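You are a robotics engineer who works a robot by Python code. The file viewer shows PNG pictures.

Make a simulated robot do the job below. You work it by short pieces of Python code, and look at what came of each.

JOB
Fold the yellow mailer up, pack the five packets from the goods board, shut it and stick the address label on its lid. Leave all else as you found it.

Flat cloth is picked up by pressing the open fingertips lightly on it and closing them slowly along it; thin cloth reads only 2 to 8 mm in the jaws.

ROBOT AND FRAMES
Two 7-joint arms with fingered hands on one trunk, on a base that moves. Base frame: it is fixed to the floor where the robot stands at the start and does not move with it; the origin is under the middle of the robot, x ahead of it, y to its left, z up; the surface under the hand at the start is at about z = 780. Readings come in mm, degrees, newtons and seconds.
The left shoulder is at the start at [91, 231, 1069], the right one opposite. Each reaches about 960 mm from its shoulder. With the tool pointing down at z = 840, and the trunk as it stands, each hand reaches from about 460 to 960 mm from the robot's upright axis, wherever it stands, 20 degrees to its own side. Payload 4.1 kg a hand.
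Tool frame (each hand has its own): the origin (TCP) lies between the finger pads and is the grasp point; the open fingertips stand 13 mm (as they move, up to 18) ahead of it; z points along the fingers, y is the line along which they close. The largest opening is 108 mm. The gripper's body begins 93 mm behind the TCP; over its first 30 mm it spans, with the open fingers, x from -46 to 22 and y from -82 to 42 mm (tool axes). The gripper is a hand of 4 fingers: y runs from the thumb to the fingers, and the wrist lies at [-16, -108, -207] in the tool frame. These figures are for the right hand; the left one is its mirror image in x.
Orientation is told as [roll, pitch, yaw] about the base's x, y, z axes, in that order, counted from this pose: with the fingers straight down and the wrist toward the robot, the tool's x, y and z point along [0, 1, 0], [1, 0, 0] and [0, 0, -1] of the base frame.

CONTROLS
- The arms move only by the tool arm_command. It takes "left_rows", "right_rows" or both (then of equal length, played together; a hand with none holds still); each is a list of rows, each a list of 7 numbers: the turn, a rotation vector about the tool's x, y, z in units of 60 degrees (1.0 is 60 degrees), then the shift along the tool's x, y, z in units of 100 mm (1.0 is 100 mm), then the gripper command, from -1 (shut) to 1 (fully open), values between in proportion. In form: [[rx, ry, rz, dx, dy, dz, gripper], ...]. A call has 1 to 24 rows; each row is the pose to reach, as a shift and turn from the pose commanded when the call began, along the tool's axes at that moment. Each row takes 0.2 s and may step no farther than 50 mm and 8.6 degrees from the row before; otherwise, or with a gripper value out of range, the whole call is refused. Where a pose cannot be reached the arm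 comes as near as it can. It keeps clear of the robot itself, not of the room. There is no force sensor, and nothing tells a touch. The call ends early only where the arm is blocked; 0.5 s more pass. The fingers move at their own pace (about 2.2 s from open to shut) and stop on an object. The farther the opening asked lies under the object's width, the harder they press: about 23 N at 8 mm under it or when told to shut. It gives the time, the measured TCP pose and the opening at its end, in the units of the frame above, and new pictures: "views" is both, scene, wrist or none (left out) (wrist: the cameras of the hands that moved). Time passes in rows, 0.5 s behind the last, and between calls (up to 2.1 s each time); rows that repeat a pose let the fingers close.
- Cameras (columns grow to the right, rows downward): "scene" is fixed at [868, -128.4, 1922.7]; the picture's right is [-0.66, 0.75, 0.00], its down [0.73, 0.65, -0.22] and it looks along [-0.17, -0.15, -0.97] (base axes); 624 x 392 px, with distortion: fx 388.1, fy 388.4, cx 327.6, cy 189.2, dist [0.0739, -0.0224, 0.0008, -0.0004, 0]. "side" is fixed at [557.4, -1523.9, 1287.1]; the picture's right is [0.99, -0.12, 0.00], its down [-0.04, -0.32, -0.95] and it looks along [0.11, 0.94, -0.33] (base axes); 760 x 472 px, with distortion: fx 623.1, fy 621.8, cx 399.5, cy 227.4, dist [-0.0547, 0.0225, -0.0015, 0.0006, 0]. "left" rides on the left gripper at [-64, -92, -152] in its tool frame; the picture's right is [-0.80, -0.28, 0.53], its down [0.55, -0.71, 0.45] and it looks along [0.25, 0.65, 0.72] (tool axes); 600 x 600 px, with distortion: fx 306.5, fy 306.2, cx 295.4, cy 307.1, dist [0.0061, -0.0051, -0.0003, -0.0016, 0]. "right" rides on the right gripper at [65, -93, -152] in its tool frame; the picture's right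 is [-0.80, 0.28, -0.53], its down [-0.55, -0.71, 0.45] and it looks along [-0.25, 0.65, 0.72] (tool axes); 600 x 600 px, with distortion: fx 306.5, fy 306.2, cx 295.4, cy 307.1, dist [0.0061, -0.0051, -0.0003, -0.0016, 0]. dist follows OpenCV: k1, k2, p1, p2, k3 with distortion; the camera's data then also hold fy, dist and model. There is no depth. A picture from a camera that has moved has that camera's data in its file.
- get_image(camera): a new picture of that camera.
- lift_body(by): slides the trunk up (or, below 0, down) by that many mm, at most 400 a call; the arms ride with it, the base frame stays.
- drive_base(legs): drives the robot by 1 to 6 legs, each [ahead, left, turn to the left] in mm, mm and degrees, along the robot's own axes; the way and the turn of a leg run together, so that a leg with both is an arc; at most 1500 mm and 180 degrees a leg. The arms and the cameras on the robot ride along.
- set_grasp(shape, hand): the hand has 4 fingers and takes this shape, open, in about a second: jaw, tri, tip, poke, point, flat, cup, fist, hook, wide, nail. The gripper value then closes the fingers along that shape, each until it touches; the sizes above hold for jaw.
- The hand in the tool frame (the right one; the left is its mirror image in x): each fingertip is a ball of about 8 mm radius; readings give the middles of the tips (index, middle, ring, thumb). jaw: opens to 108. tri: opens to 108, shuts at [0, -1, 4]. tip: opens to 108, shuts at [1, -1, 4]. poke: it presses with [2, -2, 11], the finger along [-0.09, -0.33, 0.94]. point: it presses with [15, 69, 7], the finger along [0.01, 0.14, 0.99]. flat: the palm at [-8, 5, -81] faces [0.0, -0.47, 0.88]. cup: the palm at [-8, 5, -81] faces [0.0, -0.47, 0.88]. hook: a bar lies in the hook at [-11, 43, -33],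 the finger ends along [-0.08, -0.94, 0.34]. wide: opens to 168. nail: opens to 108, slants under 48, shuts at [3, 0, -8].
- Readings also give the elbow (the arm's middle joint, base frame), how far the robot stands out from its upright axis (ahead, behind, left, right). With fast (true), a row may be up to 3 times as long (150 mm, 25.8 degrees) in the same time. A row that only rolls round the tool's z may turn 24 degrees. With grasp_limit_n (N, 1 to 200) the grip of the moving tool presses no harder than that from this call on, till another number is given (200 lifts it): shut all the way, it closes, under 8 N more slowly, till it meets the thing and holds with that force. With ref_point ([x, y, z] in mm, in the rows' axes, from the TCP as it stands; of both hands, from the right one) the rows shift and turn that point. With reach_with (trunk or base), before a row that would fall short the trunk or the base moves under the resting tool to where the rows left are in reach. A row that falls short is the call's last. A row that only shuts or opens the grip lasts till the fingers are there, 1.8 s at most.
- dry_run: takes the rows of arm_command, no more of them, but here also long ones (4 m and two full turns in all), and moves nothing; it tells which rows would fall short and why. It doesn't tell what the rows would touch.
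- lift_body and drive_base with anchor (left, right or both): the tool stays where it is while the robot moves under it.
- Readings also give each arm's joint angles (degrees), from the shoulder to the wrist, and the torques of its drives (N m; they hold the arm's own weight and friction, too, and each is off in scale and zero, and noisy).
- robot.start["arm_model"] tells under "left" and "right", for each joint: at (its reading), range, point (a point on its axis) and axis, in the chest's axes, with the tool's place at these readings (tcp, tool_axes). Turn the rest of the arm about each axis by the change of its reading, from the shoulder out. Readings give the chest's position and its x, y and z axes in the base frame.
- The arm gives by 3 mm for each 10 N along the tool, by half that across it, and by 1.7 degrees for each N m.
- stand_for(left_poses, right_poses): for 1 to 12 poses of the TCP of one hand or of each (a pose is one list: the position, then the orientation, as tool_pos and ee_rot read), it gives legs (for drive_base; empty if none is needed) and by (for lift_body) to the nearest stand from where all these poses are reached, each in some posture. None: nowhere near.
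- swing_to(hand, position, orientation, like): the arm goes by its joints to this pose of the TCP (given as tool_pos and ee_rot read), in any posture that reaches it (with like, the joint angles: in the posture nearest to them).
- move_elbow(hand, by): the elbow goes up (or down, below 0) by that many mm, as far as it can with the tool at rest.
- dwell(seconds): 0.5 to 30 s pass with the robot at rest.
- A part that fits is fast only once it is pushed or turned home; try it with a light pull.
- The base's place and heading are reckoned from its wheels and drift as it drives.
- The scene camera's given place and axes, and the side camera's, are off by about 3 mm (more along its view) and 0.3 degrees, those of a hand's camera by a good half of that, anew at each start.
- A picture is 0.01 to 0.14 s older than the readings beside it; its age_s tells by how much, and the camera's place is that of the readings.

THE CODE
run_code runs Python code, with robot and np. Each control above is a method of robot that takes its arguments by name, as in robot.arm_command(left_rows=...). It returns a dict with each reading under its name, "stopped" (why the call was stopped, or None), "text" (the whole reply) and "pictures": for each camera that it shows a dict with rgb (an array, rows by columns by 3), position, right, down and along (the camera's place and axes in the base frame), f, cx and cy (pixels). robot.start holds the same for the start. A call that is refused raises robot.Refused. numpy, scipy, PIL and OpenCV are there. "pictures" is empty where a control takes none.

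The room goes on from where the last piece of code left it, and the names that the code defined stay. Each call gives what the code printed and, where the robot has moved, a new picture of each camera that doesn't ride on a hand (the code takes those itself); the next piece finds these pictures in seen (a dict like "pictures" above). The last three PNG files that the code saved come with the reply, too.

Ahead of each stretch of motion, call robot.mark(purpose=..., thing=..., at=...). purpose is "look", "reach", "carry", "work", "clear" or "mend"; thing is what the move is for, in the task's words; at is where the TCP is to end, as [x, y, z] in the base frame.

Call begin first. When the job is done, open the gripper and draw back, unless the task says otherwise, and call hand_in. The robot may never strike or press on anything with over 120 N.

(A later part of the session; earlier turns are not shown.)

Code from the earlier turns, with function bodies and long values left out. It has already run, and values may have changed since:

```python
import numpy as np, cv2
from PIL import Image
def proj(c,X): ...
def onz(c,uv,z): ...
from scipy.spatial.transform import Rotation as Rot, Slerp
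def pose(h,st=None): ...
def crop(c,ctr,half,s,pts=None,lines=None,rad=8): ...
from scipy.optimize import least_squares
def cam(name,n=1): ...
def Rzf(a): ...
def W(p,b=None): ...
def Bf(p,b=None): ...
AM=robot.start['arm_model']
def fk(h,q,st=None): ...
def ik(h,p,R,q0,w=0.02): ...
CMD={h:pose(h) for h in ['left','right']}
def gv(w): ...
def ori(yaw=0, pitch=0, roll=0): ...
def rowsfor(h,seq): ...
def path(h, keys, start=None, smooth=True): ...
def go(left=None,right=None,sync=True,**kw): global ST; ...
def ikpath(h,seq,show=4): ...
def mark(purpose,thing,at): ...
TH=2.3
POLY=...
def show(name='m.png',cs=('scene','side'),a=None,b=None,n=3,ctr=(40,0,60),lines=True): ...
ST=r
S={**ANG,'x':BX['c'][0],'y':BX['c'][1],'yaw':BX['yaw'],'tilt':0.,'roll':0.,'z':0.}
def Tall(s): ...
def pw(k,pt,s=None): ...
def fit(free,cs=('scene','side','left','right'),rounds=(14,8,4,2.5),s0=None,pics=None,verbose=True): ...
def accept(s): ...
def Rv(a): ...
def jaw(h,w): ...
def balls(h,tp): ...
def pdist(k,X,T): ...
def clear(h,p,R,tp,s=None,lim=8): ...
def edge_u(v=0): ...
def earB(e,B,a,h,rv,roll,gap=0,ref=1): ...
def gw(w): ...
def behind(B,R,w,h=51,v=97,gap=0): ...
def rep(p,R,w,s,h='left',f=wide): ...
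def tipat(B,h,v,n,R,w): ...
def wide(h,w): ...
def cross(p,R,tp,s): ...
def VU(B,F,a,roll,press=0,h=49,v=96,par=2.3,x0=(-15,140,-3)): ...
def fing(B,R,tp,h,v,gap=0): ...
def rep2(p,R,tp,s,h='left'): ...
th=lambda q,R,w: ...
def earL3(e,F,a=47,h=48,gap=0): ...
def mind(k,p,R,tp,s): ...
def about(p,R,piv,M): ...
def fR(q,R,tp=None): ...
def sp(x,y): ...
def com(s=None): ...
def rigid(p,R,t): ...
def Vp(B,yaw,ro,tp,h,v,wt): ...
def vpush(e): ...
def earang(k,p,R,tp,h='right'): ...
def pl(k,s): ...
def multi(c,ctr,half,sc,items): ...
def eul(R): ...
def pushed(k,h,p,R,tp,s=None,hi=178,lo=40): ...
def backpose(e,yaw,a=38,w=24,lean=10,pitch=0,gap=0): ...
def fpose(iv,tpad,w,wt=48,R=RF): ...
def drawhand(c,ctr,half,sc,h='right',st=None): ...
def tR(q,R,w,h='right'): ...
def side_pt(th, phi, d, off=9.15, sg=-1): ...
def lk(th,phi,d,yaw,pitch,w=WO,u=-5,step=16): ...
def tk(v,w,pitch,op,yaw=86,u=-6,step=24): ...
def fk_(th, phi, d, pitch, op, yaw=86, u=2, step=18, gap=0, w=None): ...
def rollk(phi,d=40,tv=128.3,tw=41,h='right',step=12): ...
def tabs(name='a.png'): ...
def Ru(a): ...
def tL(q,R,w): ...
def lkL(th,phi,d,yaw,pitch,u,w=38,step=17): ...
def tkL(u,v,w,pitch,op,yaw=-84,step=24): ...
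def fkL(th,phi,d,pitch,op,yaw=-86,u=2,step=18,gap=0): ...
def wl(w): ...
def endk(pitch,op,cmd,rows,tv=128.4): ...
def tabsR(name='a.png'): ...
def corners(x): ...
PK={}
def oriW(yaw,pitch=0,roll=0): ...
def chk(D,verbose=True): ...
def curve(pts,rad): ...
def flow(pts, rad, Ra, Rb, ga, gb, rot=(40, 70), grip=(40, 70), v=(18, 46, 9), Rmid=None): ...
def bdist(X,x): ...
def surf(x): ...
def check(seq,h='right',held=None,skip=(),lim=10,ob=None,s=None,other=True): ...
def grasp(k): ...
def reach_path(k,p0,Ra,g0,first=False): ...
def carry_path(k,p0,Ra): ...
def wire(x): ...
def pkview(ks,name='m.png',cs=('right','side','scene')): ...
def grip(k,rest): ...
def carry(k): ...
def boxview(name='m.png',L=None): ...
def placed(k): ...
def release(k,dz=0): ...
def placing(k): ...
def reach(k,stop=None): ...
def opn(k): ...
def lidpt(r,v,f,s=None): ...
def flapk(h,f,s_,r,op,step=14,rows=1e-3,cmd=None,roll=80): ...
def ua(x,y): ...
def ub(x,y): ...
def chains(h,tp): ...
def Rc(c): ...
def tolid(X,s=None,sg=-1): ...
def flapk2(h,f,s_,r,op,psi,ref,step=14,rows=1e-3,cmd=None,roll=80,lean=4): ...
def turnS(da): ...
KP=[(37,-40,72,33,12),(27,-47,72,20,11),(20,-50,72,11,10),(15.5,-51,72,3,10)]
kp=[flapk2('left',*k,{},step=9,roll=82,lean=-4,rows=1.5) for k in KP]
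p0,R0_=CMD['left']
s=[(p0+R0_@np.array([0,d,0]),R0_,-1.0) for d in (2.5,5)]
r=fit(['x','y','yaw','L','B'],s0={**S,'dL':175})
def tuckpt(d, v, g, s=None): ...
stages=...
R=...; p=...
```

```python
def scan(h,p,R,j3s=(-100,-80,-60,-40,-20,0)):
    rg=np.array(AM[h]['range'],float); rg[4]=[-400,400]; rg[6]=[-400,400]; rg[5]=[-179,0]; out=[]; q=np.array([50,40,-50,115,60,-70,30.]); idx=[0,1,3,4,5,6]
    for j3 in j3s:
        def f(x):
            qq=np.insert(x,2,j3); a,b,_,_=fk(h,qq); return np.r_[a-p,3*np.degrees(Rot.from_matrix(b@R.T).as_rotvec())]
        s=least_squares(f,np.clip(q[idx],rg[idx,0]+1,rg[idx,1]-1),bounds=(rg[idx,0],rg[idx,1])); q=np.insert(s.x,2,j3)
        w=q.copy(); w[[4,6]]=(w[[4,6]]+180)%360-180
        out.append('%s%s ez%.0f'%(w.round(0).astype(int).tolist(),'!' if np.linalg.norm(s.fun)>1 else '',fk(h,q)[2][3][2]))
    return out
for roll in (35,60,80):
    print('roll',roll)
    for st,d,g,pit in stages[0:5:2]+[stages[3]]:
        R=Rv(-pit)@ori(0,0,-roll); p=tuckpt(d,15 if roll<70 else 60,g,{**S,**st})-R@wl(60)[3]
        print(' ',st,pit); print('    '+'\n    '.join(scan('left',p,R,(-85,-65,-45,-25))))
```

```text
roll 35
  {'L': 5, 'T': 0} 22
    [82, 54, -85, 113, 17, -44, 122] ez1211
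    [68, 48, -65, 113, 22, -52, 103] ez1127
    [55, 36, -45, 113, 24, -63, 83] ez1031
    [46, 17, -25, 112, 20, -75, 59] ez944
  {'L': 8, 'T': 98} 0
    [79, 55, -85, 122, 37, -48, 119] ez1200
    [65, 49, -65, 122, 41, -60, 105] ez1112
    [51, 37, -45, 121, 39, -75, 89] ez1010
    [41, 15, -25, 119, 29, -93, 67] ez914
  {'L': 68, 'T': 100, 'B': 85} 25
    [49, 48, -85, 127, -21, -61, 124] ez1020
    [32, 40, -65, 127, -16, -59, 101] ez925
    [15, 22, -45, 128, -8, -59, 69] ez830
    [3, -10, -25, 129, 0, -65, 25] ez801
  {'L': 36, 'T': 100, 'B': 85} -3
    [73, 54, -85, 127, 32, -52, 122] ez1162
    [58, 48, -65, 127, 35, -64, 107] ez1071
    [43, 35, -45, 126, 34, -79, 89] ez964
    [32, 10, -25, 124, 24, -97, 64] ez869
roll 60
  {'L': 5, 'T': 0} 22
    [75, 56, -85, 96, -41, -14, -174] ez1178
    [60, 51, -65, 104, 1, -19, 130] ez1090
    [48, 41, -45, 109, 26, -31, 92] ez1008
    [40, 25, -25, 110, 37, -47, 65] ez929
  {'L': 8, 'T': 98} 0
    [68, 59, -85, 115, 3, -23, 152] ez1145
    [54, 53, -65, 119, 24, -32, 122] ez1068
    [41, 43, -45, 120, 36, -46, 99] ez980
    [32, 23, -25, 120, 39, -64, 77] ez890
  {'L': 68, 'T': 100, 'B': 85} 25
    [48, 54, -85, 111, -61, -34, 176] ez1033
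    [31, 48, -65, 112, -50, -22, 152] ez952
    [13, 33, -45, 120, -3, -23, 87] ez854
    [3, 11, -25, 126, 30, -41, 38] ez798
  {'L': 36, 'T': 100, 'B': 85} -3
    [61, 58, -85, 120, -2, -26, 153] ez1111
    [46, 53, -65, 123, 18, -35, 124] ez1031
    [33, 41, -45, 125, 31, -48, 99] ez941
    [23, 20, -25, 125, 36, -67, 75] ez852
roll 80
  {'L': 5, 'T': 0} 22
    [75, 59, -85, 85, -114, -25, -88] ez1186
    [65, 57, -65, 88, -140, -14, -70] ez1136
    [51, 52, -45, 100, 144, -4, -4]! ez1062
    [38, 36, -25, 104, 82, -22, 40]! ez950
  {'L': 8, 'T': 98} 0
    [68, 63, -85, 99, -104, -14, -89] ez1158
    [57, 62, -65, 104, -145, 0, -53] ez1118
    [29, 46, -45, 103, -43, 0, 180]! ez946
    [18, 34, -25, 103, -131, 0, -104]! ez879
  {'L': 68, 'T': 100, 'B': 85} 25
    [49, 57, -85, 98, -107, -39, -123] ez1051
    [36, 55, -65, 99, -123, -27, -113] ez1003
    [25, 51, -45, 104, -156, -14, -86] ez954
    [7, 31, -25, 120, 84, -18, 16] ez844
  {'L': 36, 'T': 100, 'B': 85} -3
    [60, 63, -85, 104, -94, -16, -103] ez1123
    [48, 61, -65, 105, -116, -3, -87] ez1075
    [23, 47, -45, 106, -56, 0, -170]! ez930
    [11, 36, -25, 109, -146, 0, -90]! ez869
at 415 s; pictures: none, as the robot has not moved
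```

```python
def tk(f,e,v,op,pit,roll=40,ref=None,step=10,rows=1e-3,cmd=None):
    R=Rv(-pit)@ori(0,0,roll); return (lidpt(144.5+e,v,f,{**S,**(ref or {})})-R@jaw('right',op)[3],R,gv(op if cmd is None else cmd),step,rows)
KT=[(-28,62,58,24),(-8,61,58,24),(6,58,58,24),(18,54,58,24),(30,48,58,22),(41,39,58,19),(50,25,58,14),(54,8,58,8),(54.5,0,58,5)]
kt=[tk(f,e,10,op,pit) for f,e,op,pit in KT]
for k,kk in zip(KT,kt): print(k,pushed('T','right',kk[0],kk[1],jaw('right',k[2]),hi=130,lo=-30),clear('right',kk[0],kk[1],jaw('right',k[2]),{'T':135,'dR':87},lim=14))
pr,Rr_=CMD['right']; pm,Rm=pose('right')
rel=np.degrees(Rot.from_matrix(Rr_@(Rv(-3)@ori(0,0,82)).T).as_rotvec()); print(rel)
KR=[(22,-37,73,22,24),(37,-24,74,40,24),(45,-3,76,54,23),(45,22,82,58,20)]
kr=[flapk2('right',*k,{},step=16,roll=82,lean=-3) for k in KR]
s1=path('right',kr)
a,Ra,_=s1[-1]; pe,Re=kt[0][:2]
pts=[a,W(Bf(a)+[0,-22,40]),W((Bf(pe)[0]-8,-150,Bf(pe)[2]-22)),W(Bf(pe)+[8,-60,6]),pe]
s2=flow(pts,40,Ra,Re,gv(58),gv(58),rot=(10,20),v=(22,44,9))
sq=s1+s2; print(len(s1),len(s2))
for i,k in enumerate(sq): print(i,Bf(k[0]).round(0),clear('right',k[0],k[1],jaw('right',(k[2]+1)*54),{'dR':87 if i>=len(s1)-1 else 175},lim=16))
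ikpath('right',sq+path('right',kt[1:],start=sq[-1]),3)
print(robot.dry_run(right_rows=rowsfor('right',sq[:24]))['text'])
```

```text
(-28, 62, 58, 24) (-6, 'thumb2.0', [374.0, -1.0, -6.0]) []
(-8, 61, 58, 24) (10, 'thumb2.0', [371.0, -1.0, -7.0]) []
(6, 58, 58, 24) (21, 'thumb2.0', [371.0, -1.0, -7.0]) []
(18, 54, 58, 24) (31, 'thumb2.0', [371.0, -1.0, -8.0]) []
(30, 48, 58, 22) (41, 'thumb2.2', [368.0, 1.0, -8.0]) []
(41, 39, 58, 19) (55, 'thumb3.0', [352.0, 10.0, -7.0]) []
(50, 25, 58, 14) (72, 'thumb3.0', [352.0, 10.0, -7.0]) []
(54, 8, 58, 8) (91, 'thumb3.0', [350.0, 10.0, -8.0]) ['L:ring3.0 12', 'T:ring3.0 12']
(54.5, 0, 58, 5) (99, 'thumb3.0', [350.0, 10.0, -7.0]) ['L:middle3.0 11', 'T:middle3.0 11']
[  0.    -0.   -23.43]
7 10
0 [ 68. -77. 149.] ['L:ring3.0 -4', 'dR:ring3.0 -2']
1 [ 67. -80. 152.] ['L:ring3.0 1', 'dR:ring3.0 2']
2 [ 64. -88. 154.] ['L:ring3.0 2', 'dR:ring3.0 2']
3 [ 60. -98. 155.] ['L:ring3.0 5', 'dR:ring3.0 5']
4 [  59. -114.  157.] ['L:index3.0 15', 'dR:index3.0 15']
5 [  59. -128.  160.] []
6 [  61. -143.  164.] ['dR:thumb3.0 10']
7 [  62. -154.  186.] []
8 [  73. -160.  218.] []
9 [  94. -156.  252.] []
10 [ 115. -138.  282.] []
11 [ 124. -102.  297.] ['T:thumb2.2 9']
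12 [128. -69. 305.] ['T:thumb1.7 9']
13 [129. -40. 308.] ['T:thumb1.8 12']
14 [128. -17. 308.] ['T:thumb1.8 11']
15 [126.   0. 307.] ['T:thumb1.8 8']
16 [124.  11. 305.] ['T:thumb1.8 6']
0 [  9.  13. -18. 115.  20. -33.  81.] err 0.0 elbow [ 158. -309.  810.]
3 [  8.  16. -17. 117.  22. -33.  81.] err 0.0 elbow [ 151. -329.  813.]
6 [  9.  28. -16. 117.  35. -29.  81.] err 0.0 elbow [ 157. -404.  843.]
9 [ 22.  39. -17. 119.  38. -39.  80.] err 0.0 elbow [ 234. -459.  911.]
12 [ 41.  37. -28. 115.  31. -53.  76.] err 0.0 elbow [ 336. -425.  970.]
15 [ 48.  32. -36. 114.  25. -60.  75.] err 0.0 elbow [ 376. -383.  988.]
18 [ 47.  31. -37. 117.  22. -62.  76.] err 0.0 elbow [ 372. -378.  979.]
21 [ 45.  32. -37. 122.  19. -65.  78.] err 0.0 elbow [ 360. -383.  966.]
24 [ 43.  32. -38. 124.  22. -69.  80.] err 0.0 elbow [ 353. -386.  960.]
27 [ 43.  32. -38. 123.  28. -72.  82.] err 0.0 elbow [ 352. -387.  959.]
29 [ 43.  32. -38. 122.  33. -73.  82.] err 0.0 elbow [ 353. -386.  960.]
every row is in reach
right fingertips at the last pose, as now bent (base frame): [[715.0, 5.0, 1094.0], [720.0, -8.0, 1085.0], [726.0, -24.0, 1078.0], [699.0, -3.0, 1085.0]]
at 415 s; pictures: scene, side
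```

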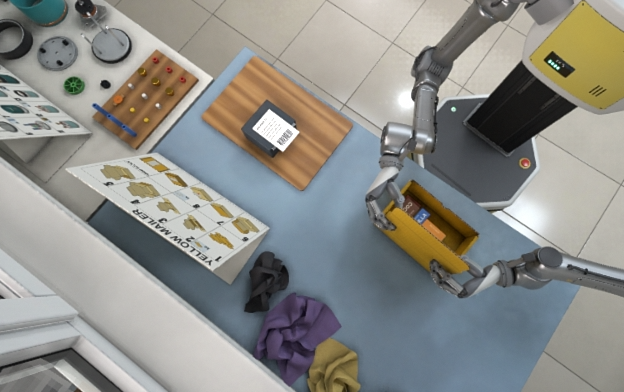

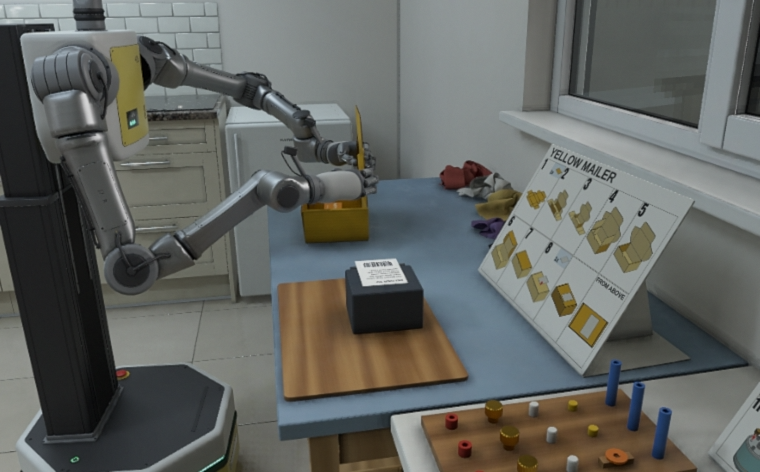

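```python
pe,Re=tk(-38,62,10,58,24)[:2]
pts=[a,W(Bf(a)+[0,-24,40]),W((Bf(pe)[0],-160,Bf(pe)[2]-25)),W(Bf(pe)+[12,-70,5]),pe]
s2=flow(pts,40,Ra,Re,gv(58),gv(58),rot=(10,20),v=(22,44,9))
sq=s1+s2
print([(i,c) for i,k in enumerate(sq[7:]) for c in [clear('right',k[0],k[1],jaw('right',58),{'dR':87},lim=18)] if c],len(sq))
pl_,Rl_=CMD['left']
mark('reach','tuck flap of the yellow mailer',pe)
go(right=sq,left=[(pl_+[0,0,-1.5],Rl_,-1.0)],sync=False,grasp_limit_n=24)
r=fit(['x','y','yaw','L','B','dR','T'],s0={**S,'dR':88})
accept(r)
show('m.png',cs=('scene','side','left','right'),ctr=(40,0,140))
```

```text
[(8, ['T:thumb1.7 17']), (9, ['T:thumb1.7 15'])] 17
left box [ 76.4  59.2 150.4] err [ 1.3 -1.6  0.9] rot err [ 0.   0.  -0.2] w 1.3 q [52.2, 56.3, -69.0, 110.9, 144.3, 21.7, 9.2]
right box [133.9  10.2 306.9] err [-0.4 -1.   0.8] rot err [ 0.   0.2 -0.1] w 57.4 q [50.0, 31.3, -36.9, 112.5, 23.7, -60.3, 75.6]
x=581.5(0.2) y=-14.9(0.2) yaw=-1.7(0.1) L=6.0(0.4) B=88.9(0.2) dR=102.1(1.0) T=-1.2(0.5) n [166, 346, 112, 62] res 0.52
at 420 s; pictures: scene, side, m.png
```

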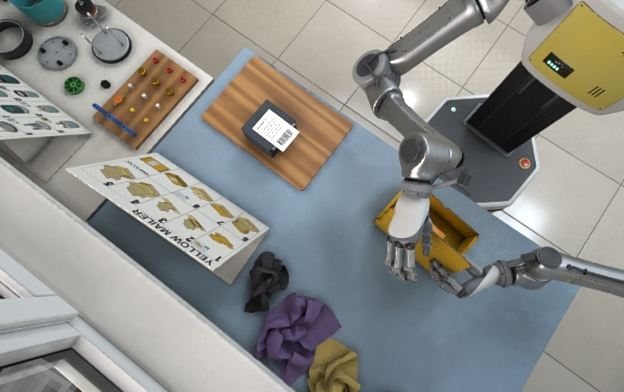

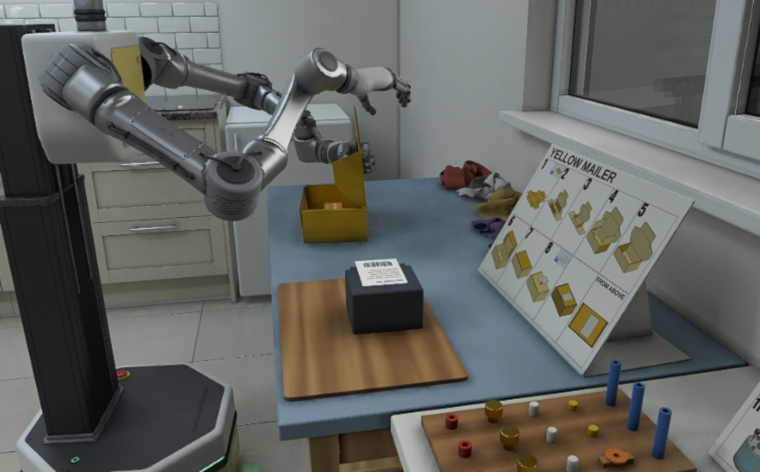

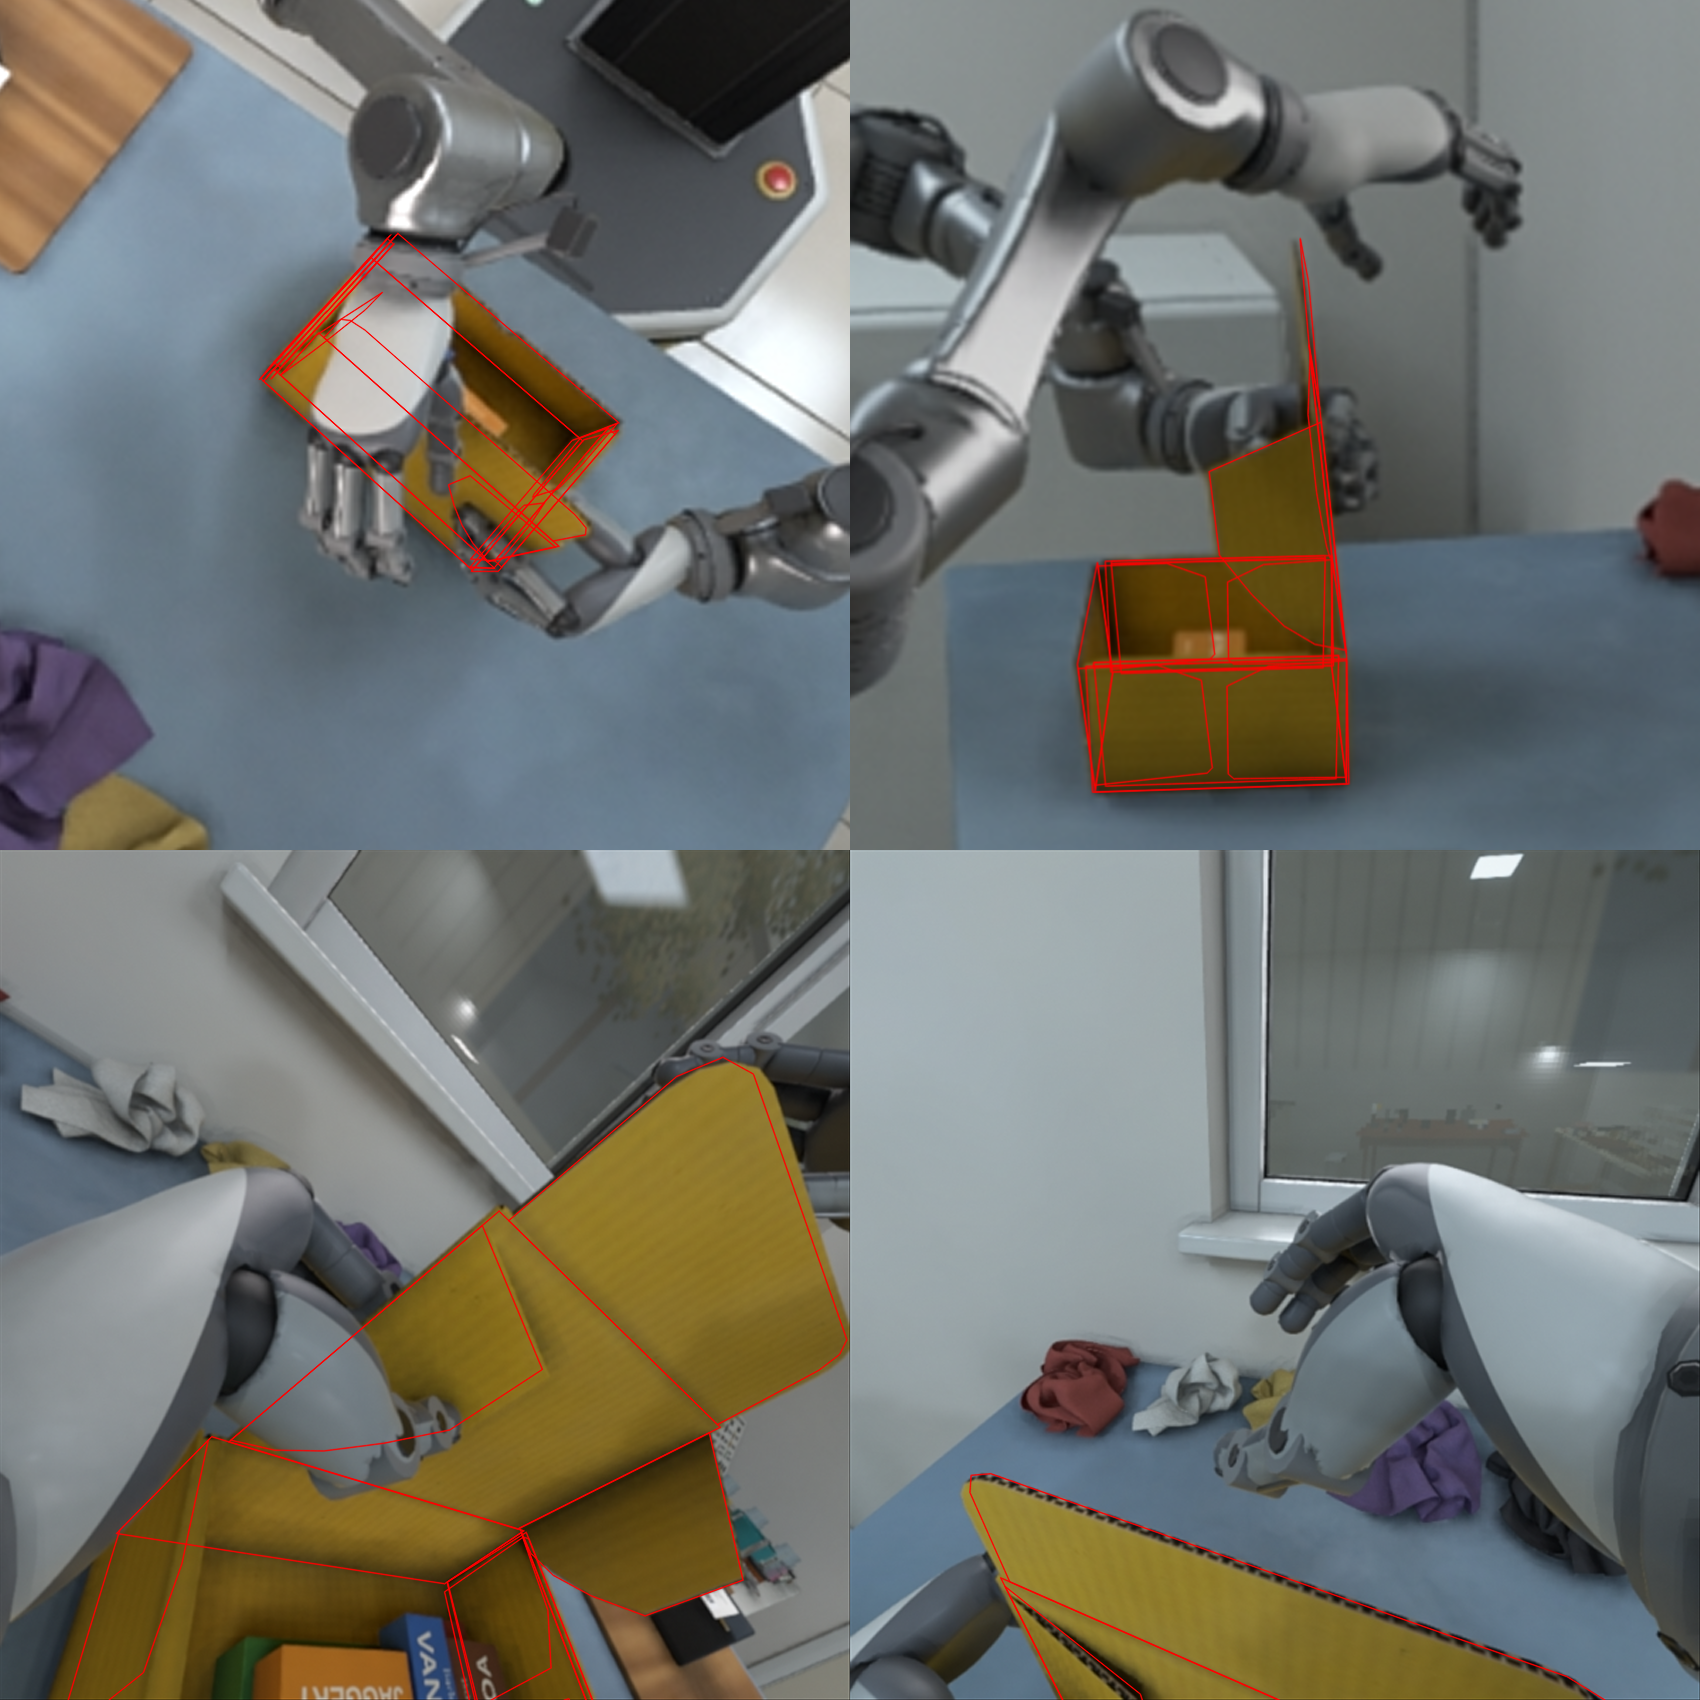

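```python
cs_=cam('scene',2)
So={**S,'x':561.9,'y':-38.0,'yaw':19.5,'L':2.6,'B':89.1}; bo={'c':np.array([561.9,-38.0]),'yaw':19.5,'z':781.}
ctr=proj(cs_,lidpt(72,-90,0,So)); x0,y0=int(ctr[0]-40),int(ctr[1]-40)
for nm,px,w in [('wall in top a',(517,75),79),('wall in top b',(402,385),79),('cocoa a',(556,108),46),('cocoa b',(482,328),46),('dates a',(548,78),23),('dates b',(440,402),23)]:
    print(nm,Bf(onz(cs_,(x0+px[0]/12,y0+px[1]/12),781+w),bo).round(1))
print(PK.keys() if hasattr(PK,'keys') else PK); print({k:{a:(np.round(b,1).tolist() if not isinstance(b,str) else b) for a,b in v.items()} if isinstance(v,dict) else v for k,v in PK.items()})
```

```text
wall in top a [ -35.2 -107.9   79. ]
wall in top b [  43.8 -107.9   79. ]
cocoa a [-40.  -94.1  46. ]
cocoa b [ 17.2 -92.4  46. ]
dates a [-52.7 -96.5  23. ]
dates b [ 33.  -93.8  23. ]
dict_keys(['JAGGERY', 'COCOA', 'VANILLA', 'SOYBEANS', 'DATES', 'label', 'disp'])
{'JAGGERY': array([ 566.37, -707.4 ,  128.72,   69.19,   44.44,  806.95,  788.58]), 'COCOA': array([ 531.02, -586.72,  129.38,   62.98,   44.24,  806.8 ,  788.29]), 'VANILLA': array([ 511.82, -478.73,   24.89,   74.6 ,   26.5 ,  808.87,  788.36]), 'SOYBEANS': array([ 697.46, -668.77,   81.57,   97.14,   56.82,  811.99,  788.6 ]), 'DATES': array([ 671.02, -413.1 ,    1.  ,   92.24,   48.19,  811.  ,  788.  ]), 'label': array([ 647.88, -517.13,   93.58,  114.07,   77.12,  863.2 ,  788.  ]), 'disp': array([ 649.7 , -545.51,    3.79,  116.66,  107.16,  860.34,  789.64])}
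at 420 s; pictures: none, as the robot has not moved
```

```python
cl_=cam('left',8); cd_=cam('side',10); cs_=cam('scene',8)
def flapline(phi,k='dR',face=TH,s=None):
    T=Tall({**S,**(s or {}),k:phi})[k]; P=np.array(POLY[k]+[POLY[k][0]],float); return (np.c_[P,np.full(len(P),face),np.ones(len(P))]@T.T)[:,:3]
def over(c,ctr,half,sc,Ls,cols):
    im,(x0,y0,s_)=crop(c,ctr,half,sc)
    for L_,co in zip(Ls,cols):
        for X in L_:
            q=(proj(c,X)-[x0,y0])*s_; cv2.circle(im,(int(round(q[0])),int(round(q[1]))),3,co,-1,cv2.LINE_AA)
    return im
A=over(cl_,proj(cl_,lidpt(75,-100,35)),(95,95),5,[flapline(88),flapline(102)],[(0,255,255),(255,0,0)])
B_=over(cd_,proj(cd_,lidpt(75,-100,35)),(39.6,39.6),12,[flapline(88,face=0),flapline(102,face=0)],[(0,255,255),(255,0,0)])
Image.fromarray(np.hstack([cv2.resize(A,(950,950)),cv2.resize(B_,(950,950))])).save('m.png')
A=over(cs_,proj(cs_,lidpt(100,-100,35)),(39.6,39.6),12,[flapline(88),flapline(102)],[(0,255,255),(255,0,0)])
B_=crop(cl_,(300,540),(80,60),6)[0]
Image.fromarray(np.hstack([cv2.resize(A,(950,950)),np.vstack([cv2.resize(B_,(950,712)),np.zeros((238,950,3),np.uint8)])])).save('m2.png')
```

```text
at 420 s; pictures: m.png, m2.png
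```

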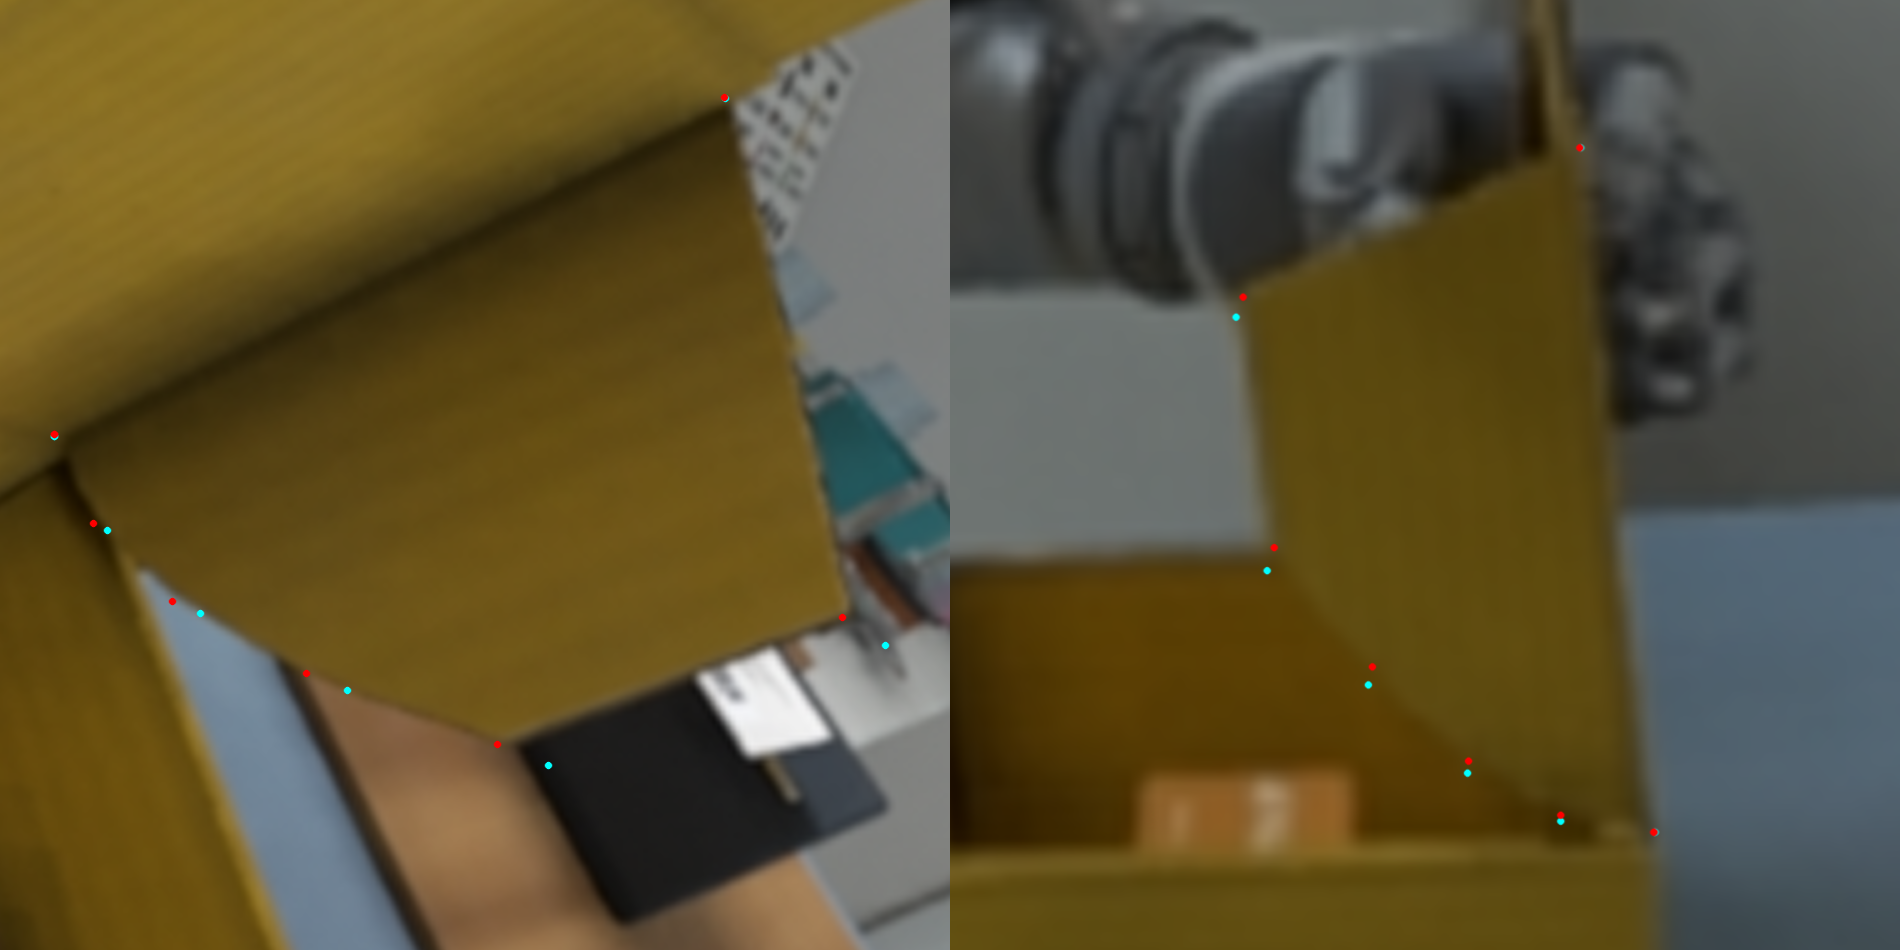

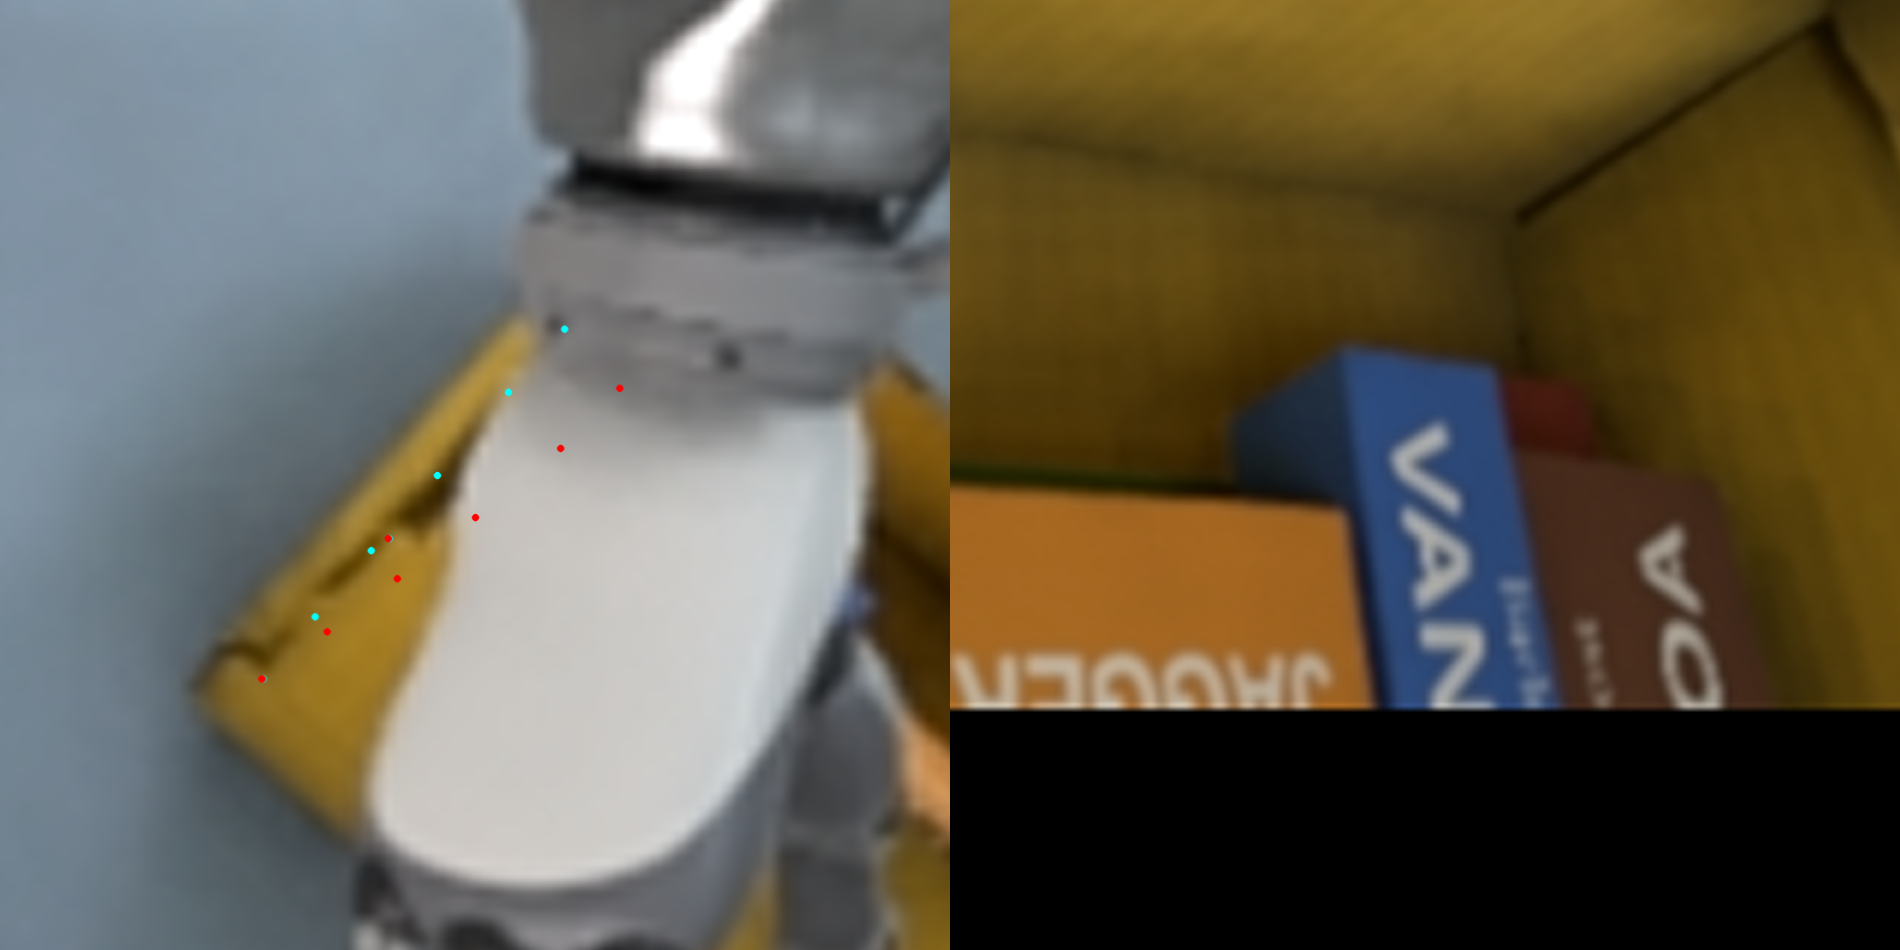

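```python
S['dR']=101.5
def pulled(k,h,p,R,tp,lo=-20,hi=125):
    P,Rr,N=balls(h,tp); X=P@R.T+p
    for e in np.arange(lo,hi,1.0):
        T=Tall({**S,k:e}); d=pdist(k,X,T)-Rr
        if d.min()<0:
            i=d.argmin(); loc=(np.linalg.inv(T[k])@np.r_[X[i],1])[:3]; return int(e),N[i],(loc-[152,-107,0]).round(0).tolist()
Rf=CMD['right'][1]; J58=jaw('right',58)
def ringk(f,v,r,step=14,R=None):
    R=Rf if R is None else R; return (lidpt(r,v,f)-R@J58[2],R,gv(58),step)
for R_,nm in ((Rf,'r40'),(Rv(-24)@ori(0,0,28),'r28')):
  for k in [(50,-55,100),(50,-70,100),(50,-90,100),(48,-110,100),(42,-125,100),(30,-138,100),(14,-146,100)]:
    kk=ringk(*k,R=R_); print(nm,k,pulled('dR','right',kk[0],kk[1],J58),[c for c in clear('right',kk[0],kk[1],J58,lim=25) if c[:2]!='dR'])
```

```text
r40 (50, -55, 100) (116, 'ring1.3', [126.0, -55.0, 9.0]) []
r40 (50, -70, 100) (97, 'ring1.2', [129.0, -47.0, 8.0]) []
r40 (50, -90, 100) (72, 'ring1.2', [129.0, -46.0, 9.0]) []
r40 (48, -110, 100) (51, 'ring1.3', [126.0, -49.0, 10.0]) []
r40 (42, -125, 100) (35, 'ring1.5', [123.0, -51.0, 11.0]) []
r40 (30, -138, 100) (17, 'ring1.7', [119.0, -52.0, 11.0]) ['L:index2.0 23']
r40 (14, -146, 100) (-2, 'ring2.0', [113.0, -48.0, 11.0]) ['L:index2.3 13', 'T:index2.0 19']
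r28 (50, -55, 100) (124, 'ring1.7', [122.0, -61.0, 9.0]) []
r28 (50, -70, 100) (107, 'ring1.5', [126.0, -52.0, 10.0]) []
r28 (50, -90, 100) (82, 'ring1.5', [126.0, -46.0, 11.0]) []
r28 (48, -110, 100) (58, 'ring1.5', [126.0, -47.0, 11.0]) []
r28 (42, -125, 100) (40, 'ring1.7', [122.0, -47.0, 11.0]) []
r28 (30, -138, 100) (20, 'ring1.7', [122.0, -49.0, 11.0]) ['L:index2.0 19', 'T:index1.7 23']
r28 (14, -146, 100) (-1, 'ring2.0', [115.0, -46.0, 11.0]) ['L:index2.0 7', 'T:index1.8 15']
at 420 s; pictures: none, as the robot has not moved
```

```python
p0,R0_=CMD['right']; pe=ringk(52,-50,102)[0]; print(Bf(p0),Bf(pe))
pts=[p0,W(Bf(p0)+[-8,-4,42]),W((Bf(pe)[0]-8,-12,Bf(p0)[2]+30)),W(Bf(pe)+[-6,14,30]),pe]
s2=flow(pts,34,R0_,R0_,gv(58),gv(58),v=(20,44,16))
s3=path('right',[ringk(50,-75,100,13),ringk(49,-100,100,11)],start=s2[-1])
print(len(s2),check(s2,'right',lim=25))
for i,k in enumerate(s2): print(i,Bf(k[0]).round(0),clear('right',k[0],k[1],J58,lim=20))
ikpath('right',s2+s3,4)
print(robot.dry_run(right_rows=rowsfor('right',s2+s3))['text'])
```

```text
[134.49  15.38 306.08] [-26.52 -29.14 178.21]
10 {'T': (24.6, 0.5, 'thumb3.0'), 'dR': (13.3, 9, 'ring1.0')}
0 [128.  13. 330.] []
1 [ 99.   7. 346.] []
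2 [ 57.   1. 343.] []
3 [ 15.  -5. 340.] []
4 [-25. -11. 330.] []
5 [-34. -13. 290.] []
6 [-33. -14. 251.] []
7 [-32. -16. 220.] []
8 [-29. -22. 195.] []
9 [-27. -29. 178.] ['dR:ring1.0 13']
0 [ 52.  32. -36. 114.  26. -62.  76.] err 0.0 elbow [ 391. -378. 1004.]
4 [ 43.  36. -36. 142.  19. -80.  84.] err 0.0 elbow [ 348. -411.  968.]
8 [ 24.  36. -43. 136.   3. -61.  81.] err 0.0 elbow [ 246. -432.  894.]
12 [ 21.  43. -42. 135.   4. -52.  82.] err 0.0 elbow [ 219. -473.  911.]
14 [ 20.  47. -41. 135.   5. -49.  84.] err 0.0 elbow [ 211. -493.  926.]
every row is in reach
right fingertips at the last pose, as now bent (base frame): [[587.0, -85.0, 975.0], [593.0, -99.0, 964.0], [597.0, -115.0, 958.0], [523.0, -95.0, 939.0]]
at 420 s; pictures: scene, side
```

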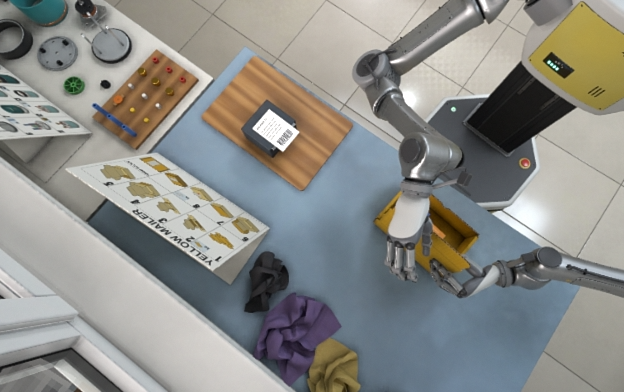

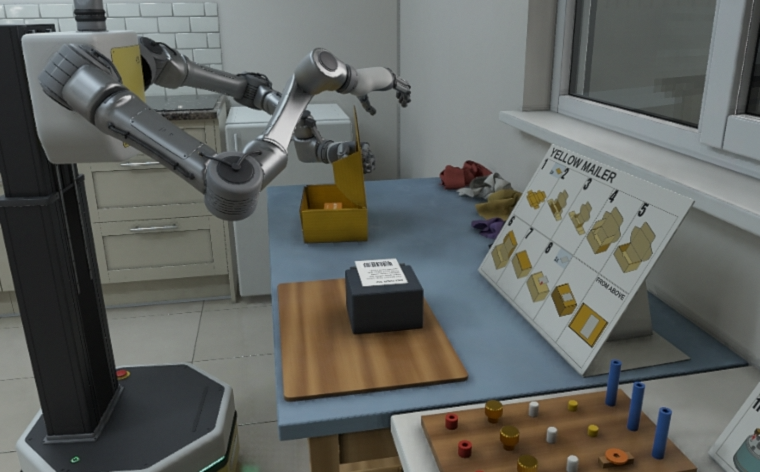

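```python
mark('mend','right dust flap of the yellow mailer',s2[-1][0])
go(right=s2)
r=fit(['x','y','yaw','L','B','dR'])
accept(r)
show('m.png',cs=('scene','side','left','right'),ctr=(20,-30,100))
```

```text
left box [ 75.4  62.9 150.9] err [ 1.2 -0.7  1.4] rot err [-0.   0.1 -0.4] w 1.1 q [51.7, 56.0, -68.6, 110.4, 143.6, 21.2, 9.5]
right box [-27.9 -30.4 177.5] err [-1.4 -1.3 -0.7] rot err [ 0.   0.2 -0.1] w 57.4 q [21.8, 35.8, -43.1, 134.9, 2.3, -58.0, 79.6]
x=582.0(0.1) y=-15.3(0.2) yaw=-2.1(0.1) L=6.3(0.3) B=88.8(0.2) dR=99.9(1.3) n [229, 346, 103, 196] res 0.56
at 422 s; pictures: scene, side, m.png
```

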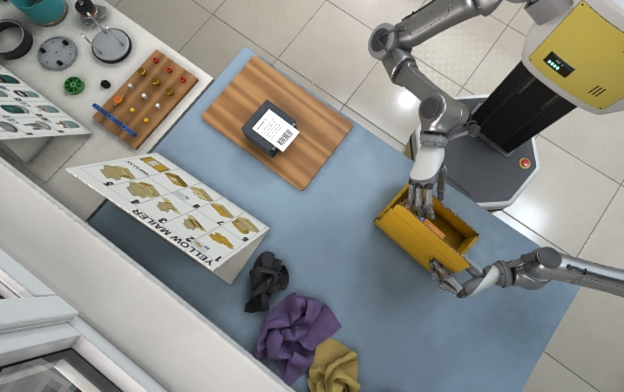

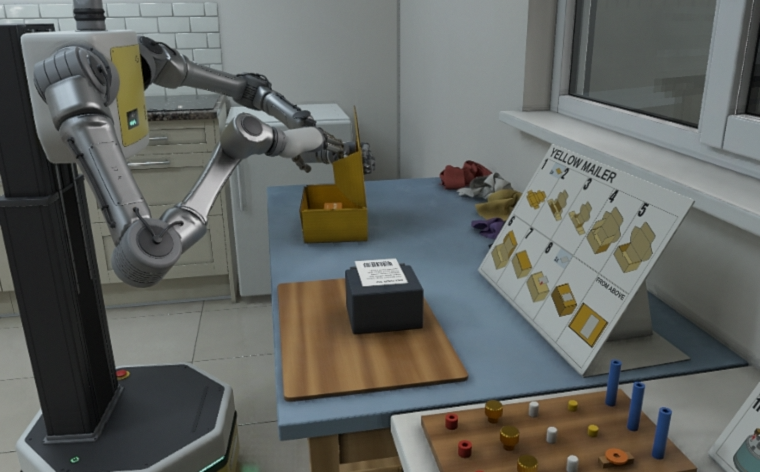

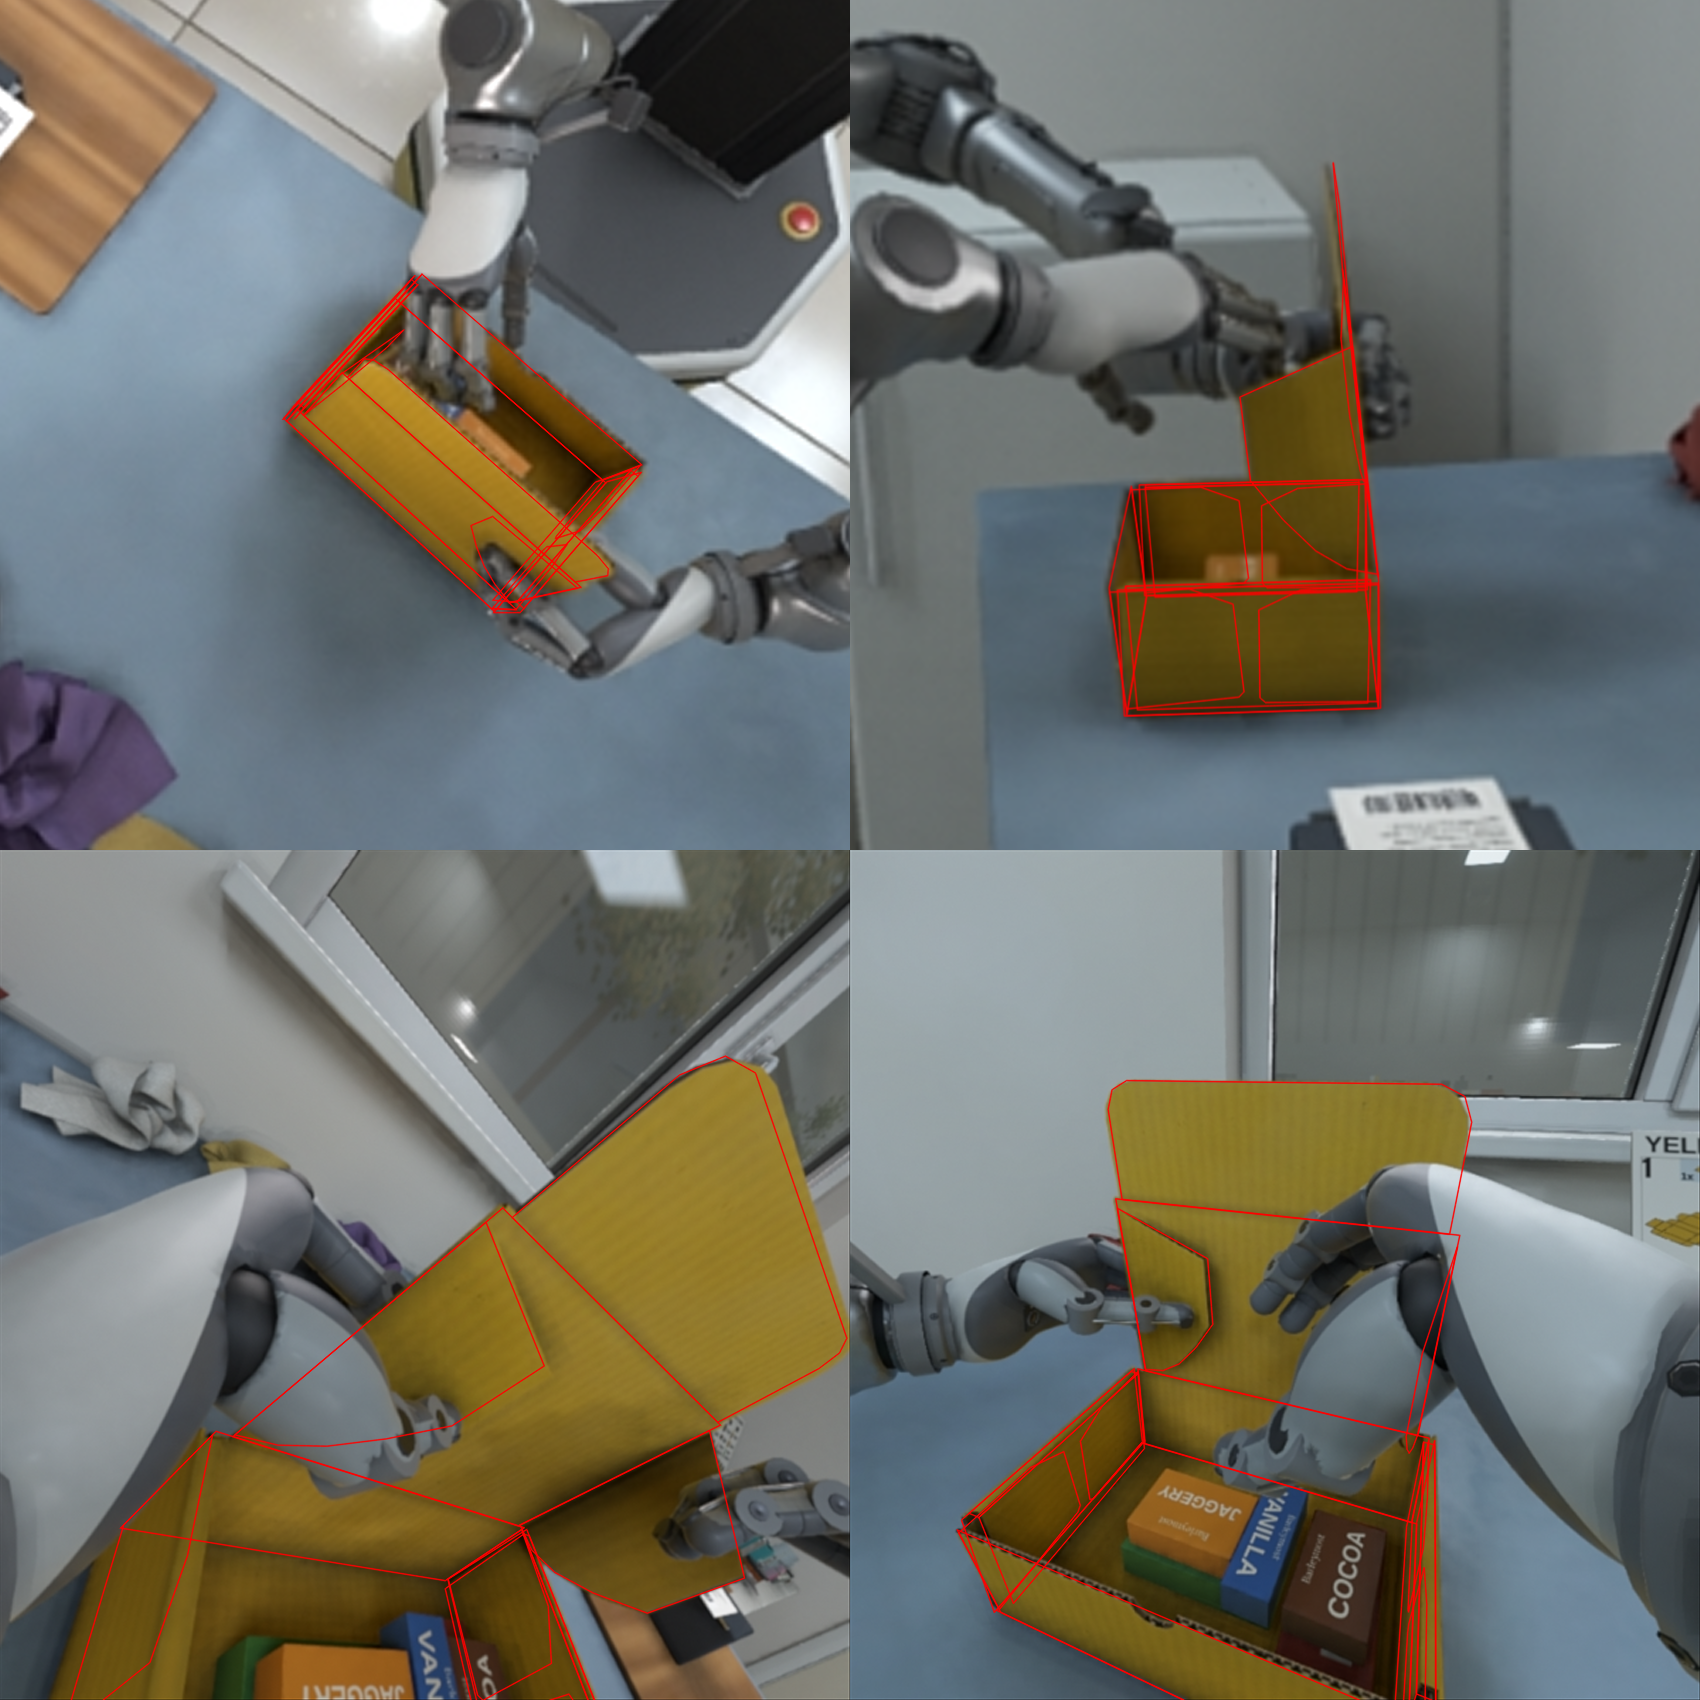

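```python
cr_=cam('right',6); cs_=cam('scene',8)
Ls=[W(np.array([[-72,v,w],[72,v,w]],float)) for v,w in ((-110.35,2.3),(-110.35,78),(-95,43.8),(-95,25.3))]
im,(x0,y0,sc)=crop(cr_,(360,520),(80,80),6,None,Ls)
A=over(cs_,proj(cs_,lidpt(100,-100,35)),(30,30),16,[flapline(88,face=TH/2),flapline(100,face=TH/2)],[(0,255,255),(255,0,0)])
Image.fromarray(np.hstack([im,A])).save('m.png'); print(x0,y0,sc,Bf(cr_['position']))
```

```text
280 440 6 [-177.55  -83.5   284.96]
at 422 s; pictures: m.png
```

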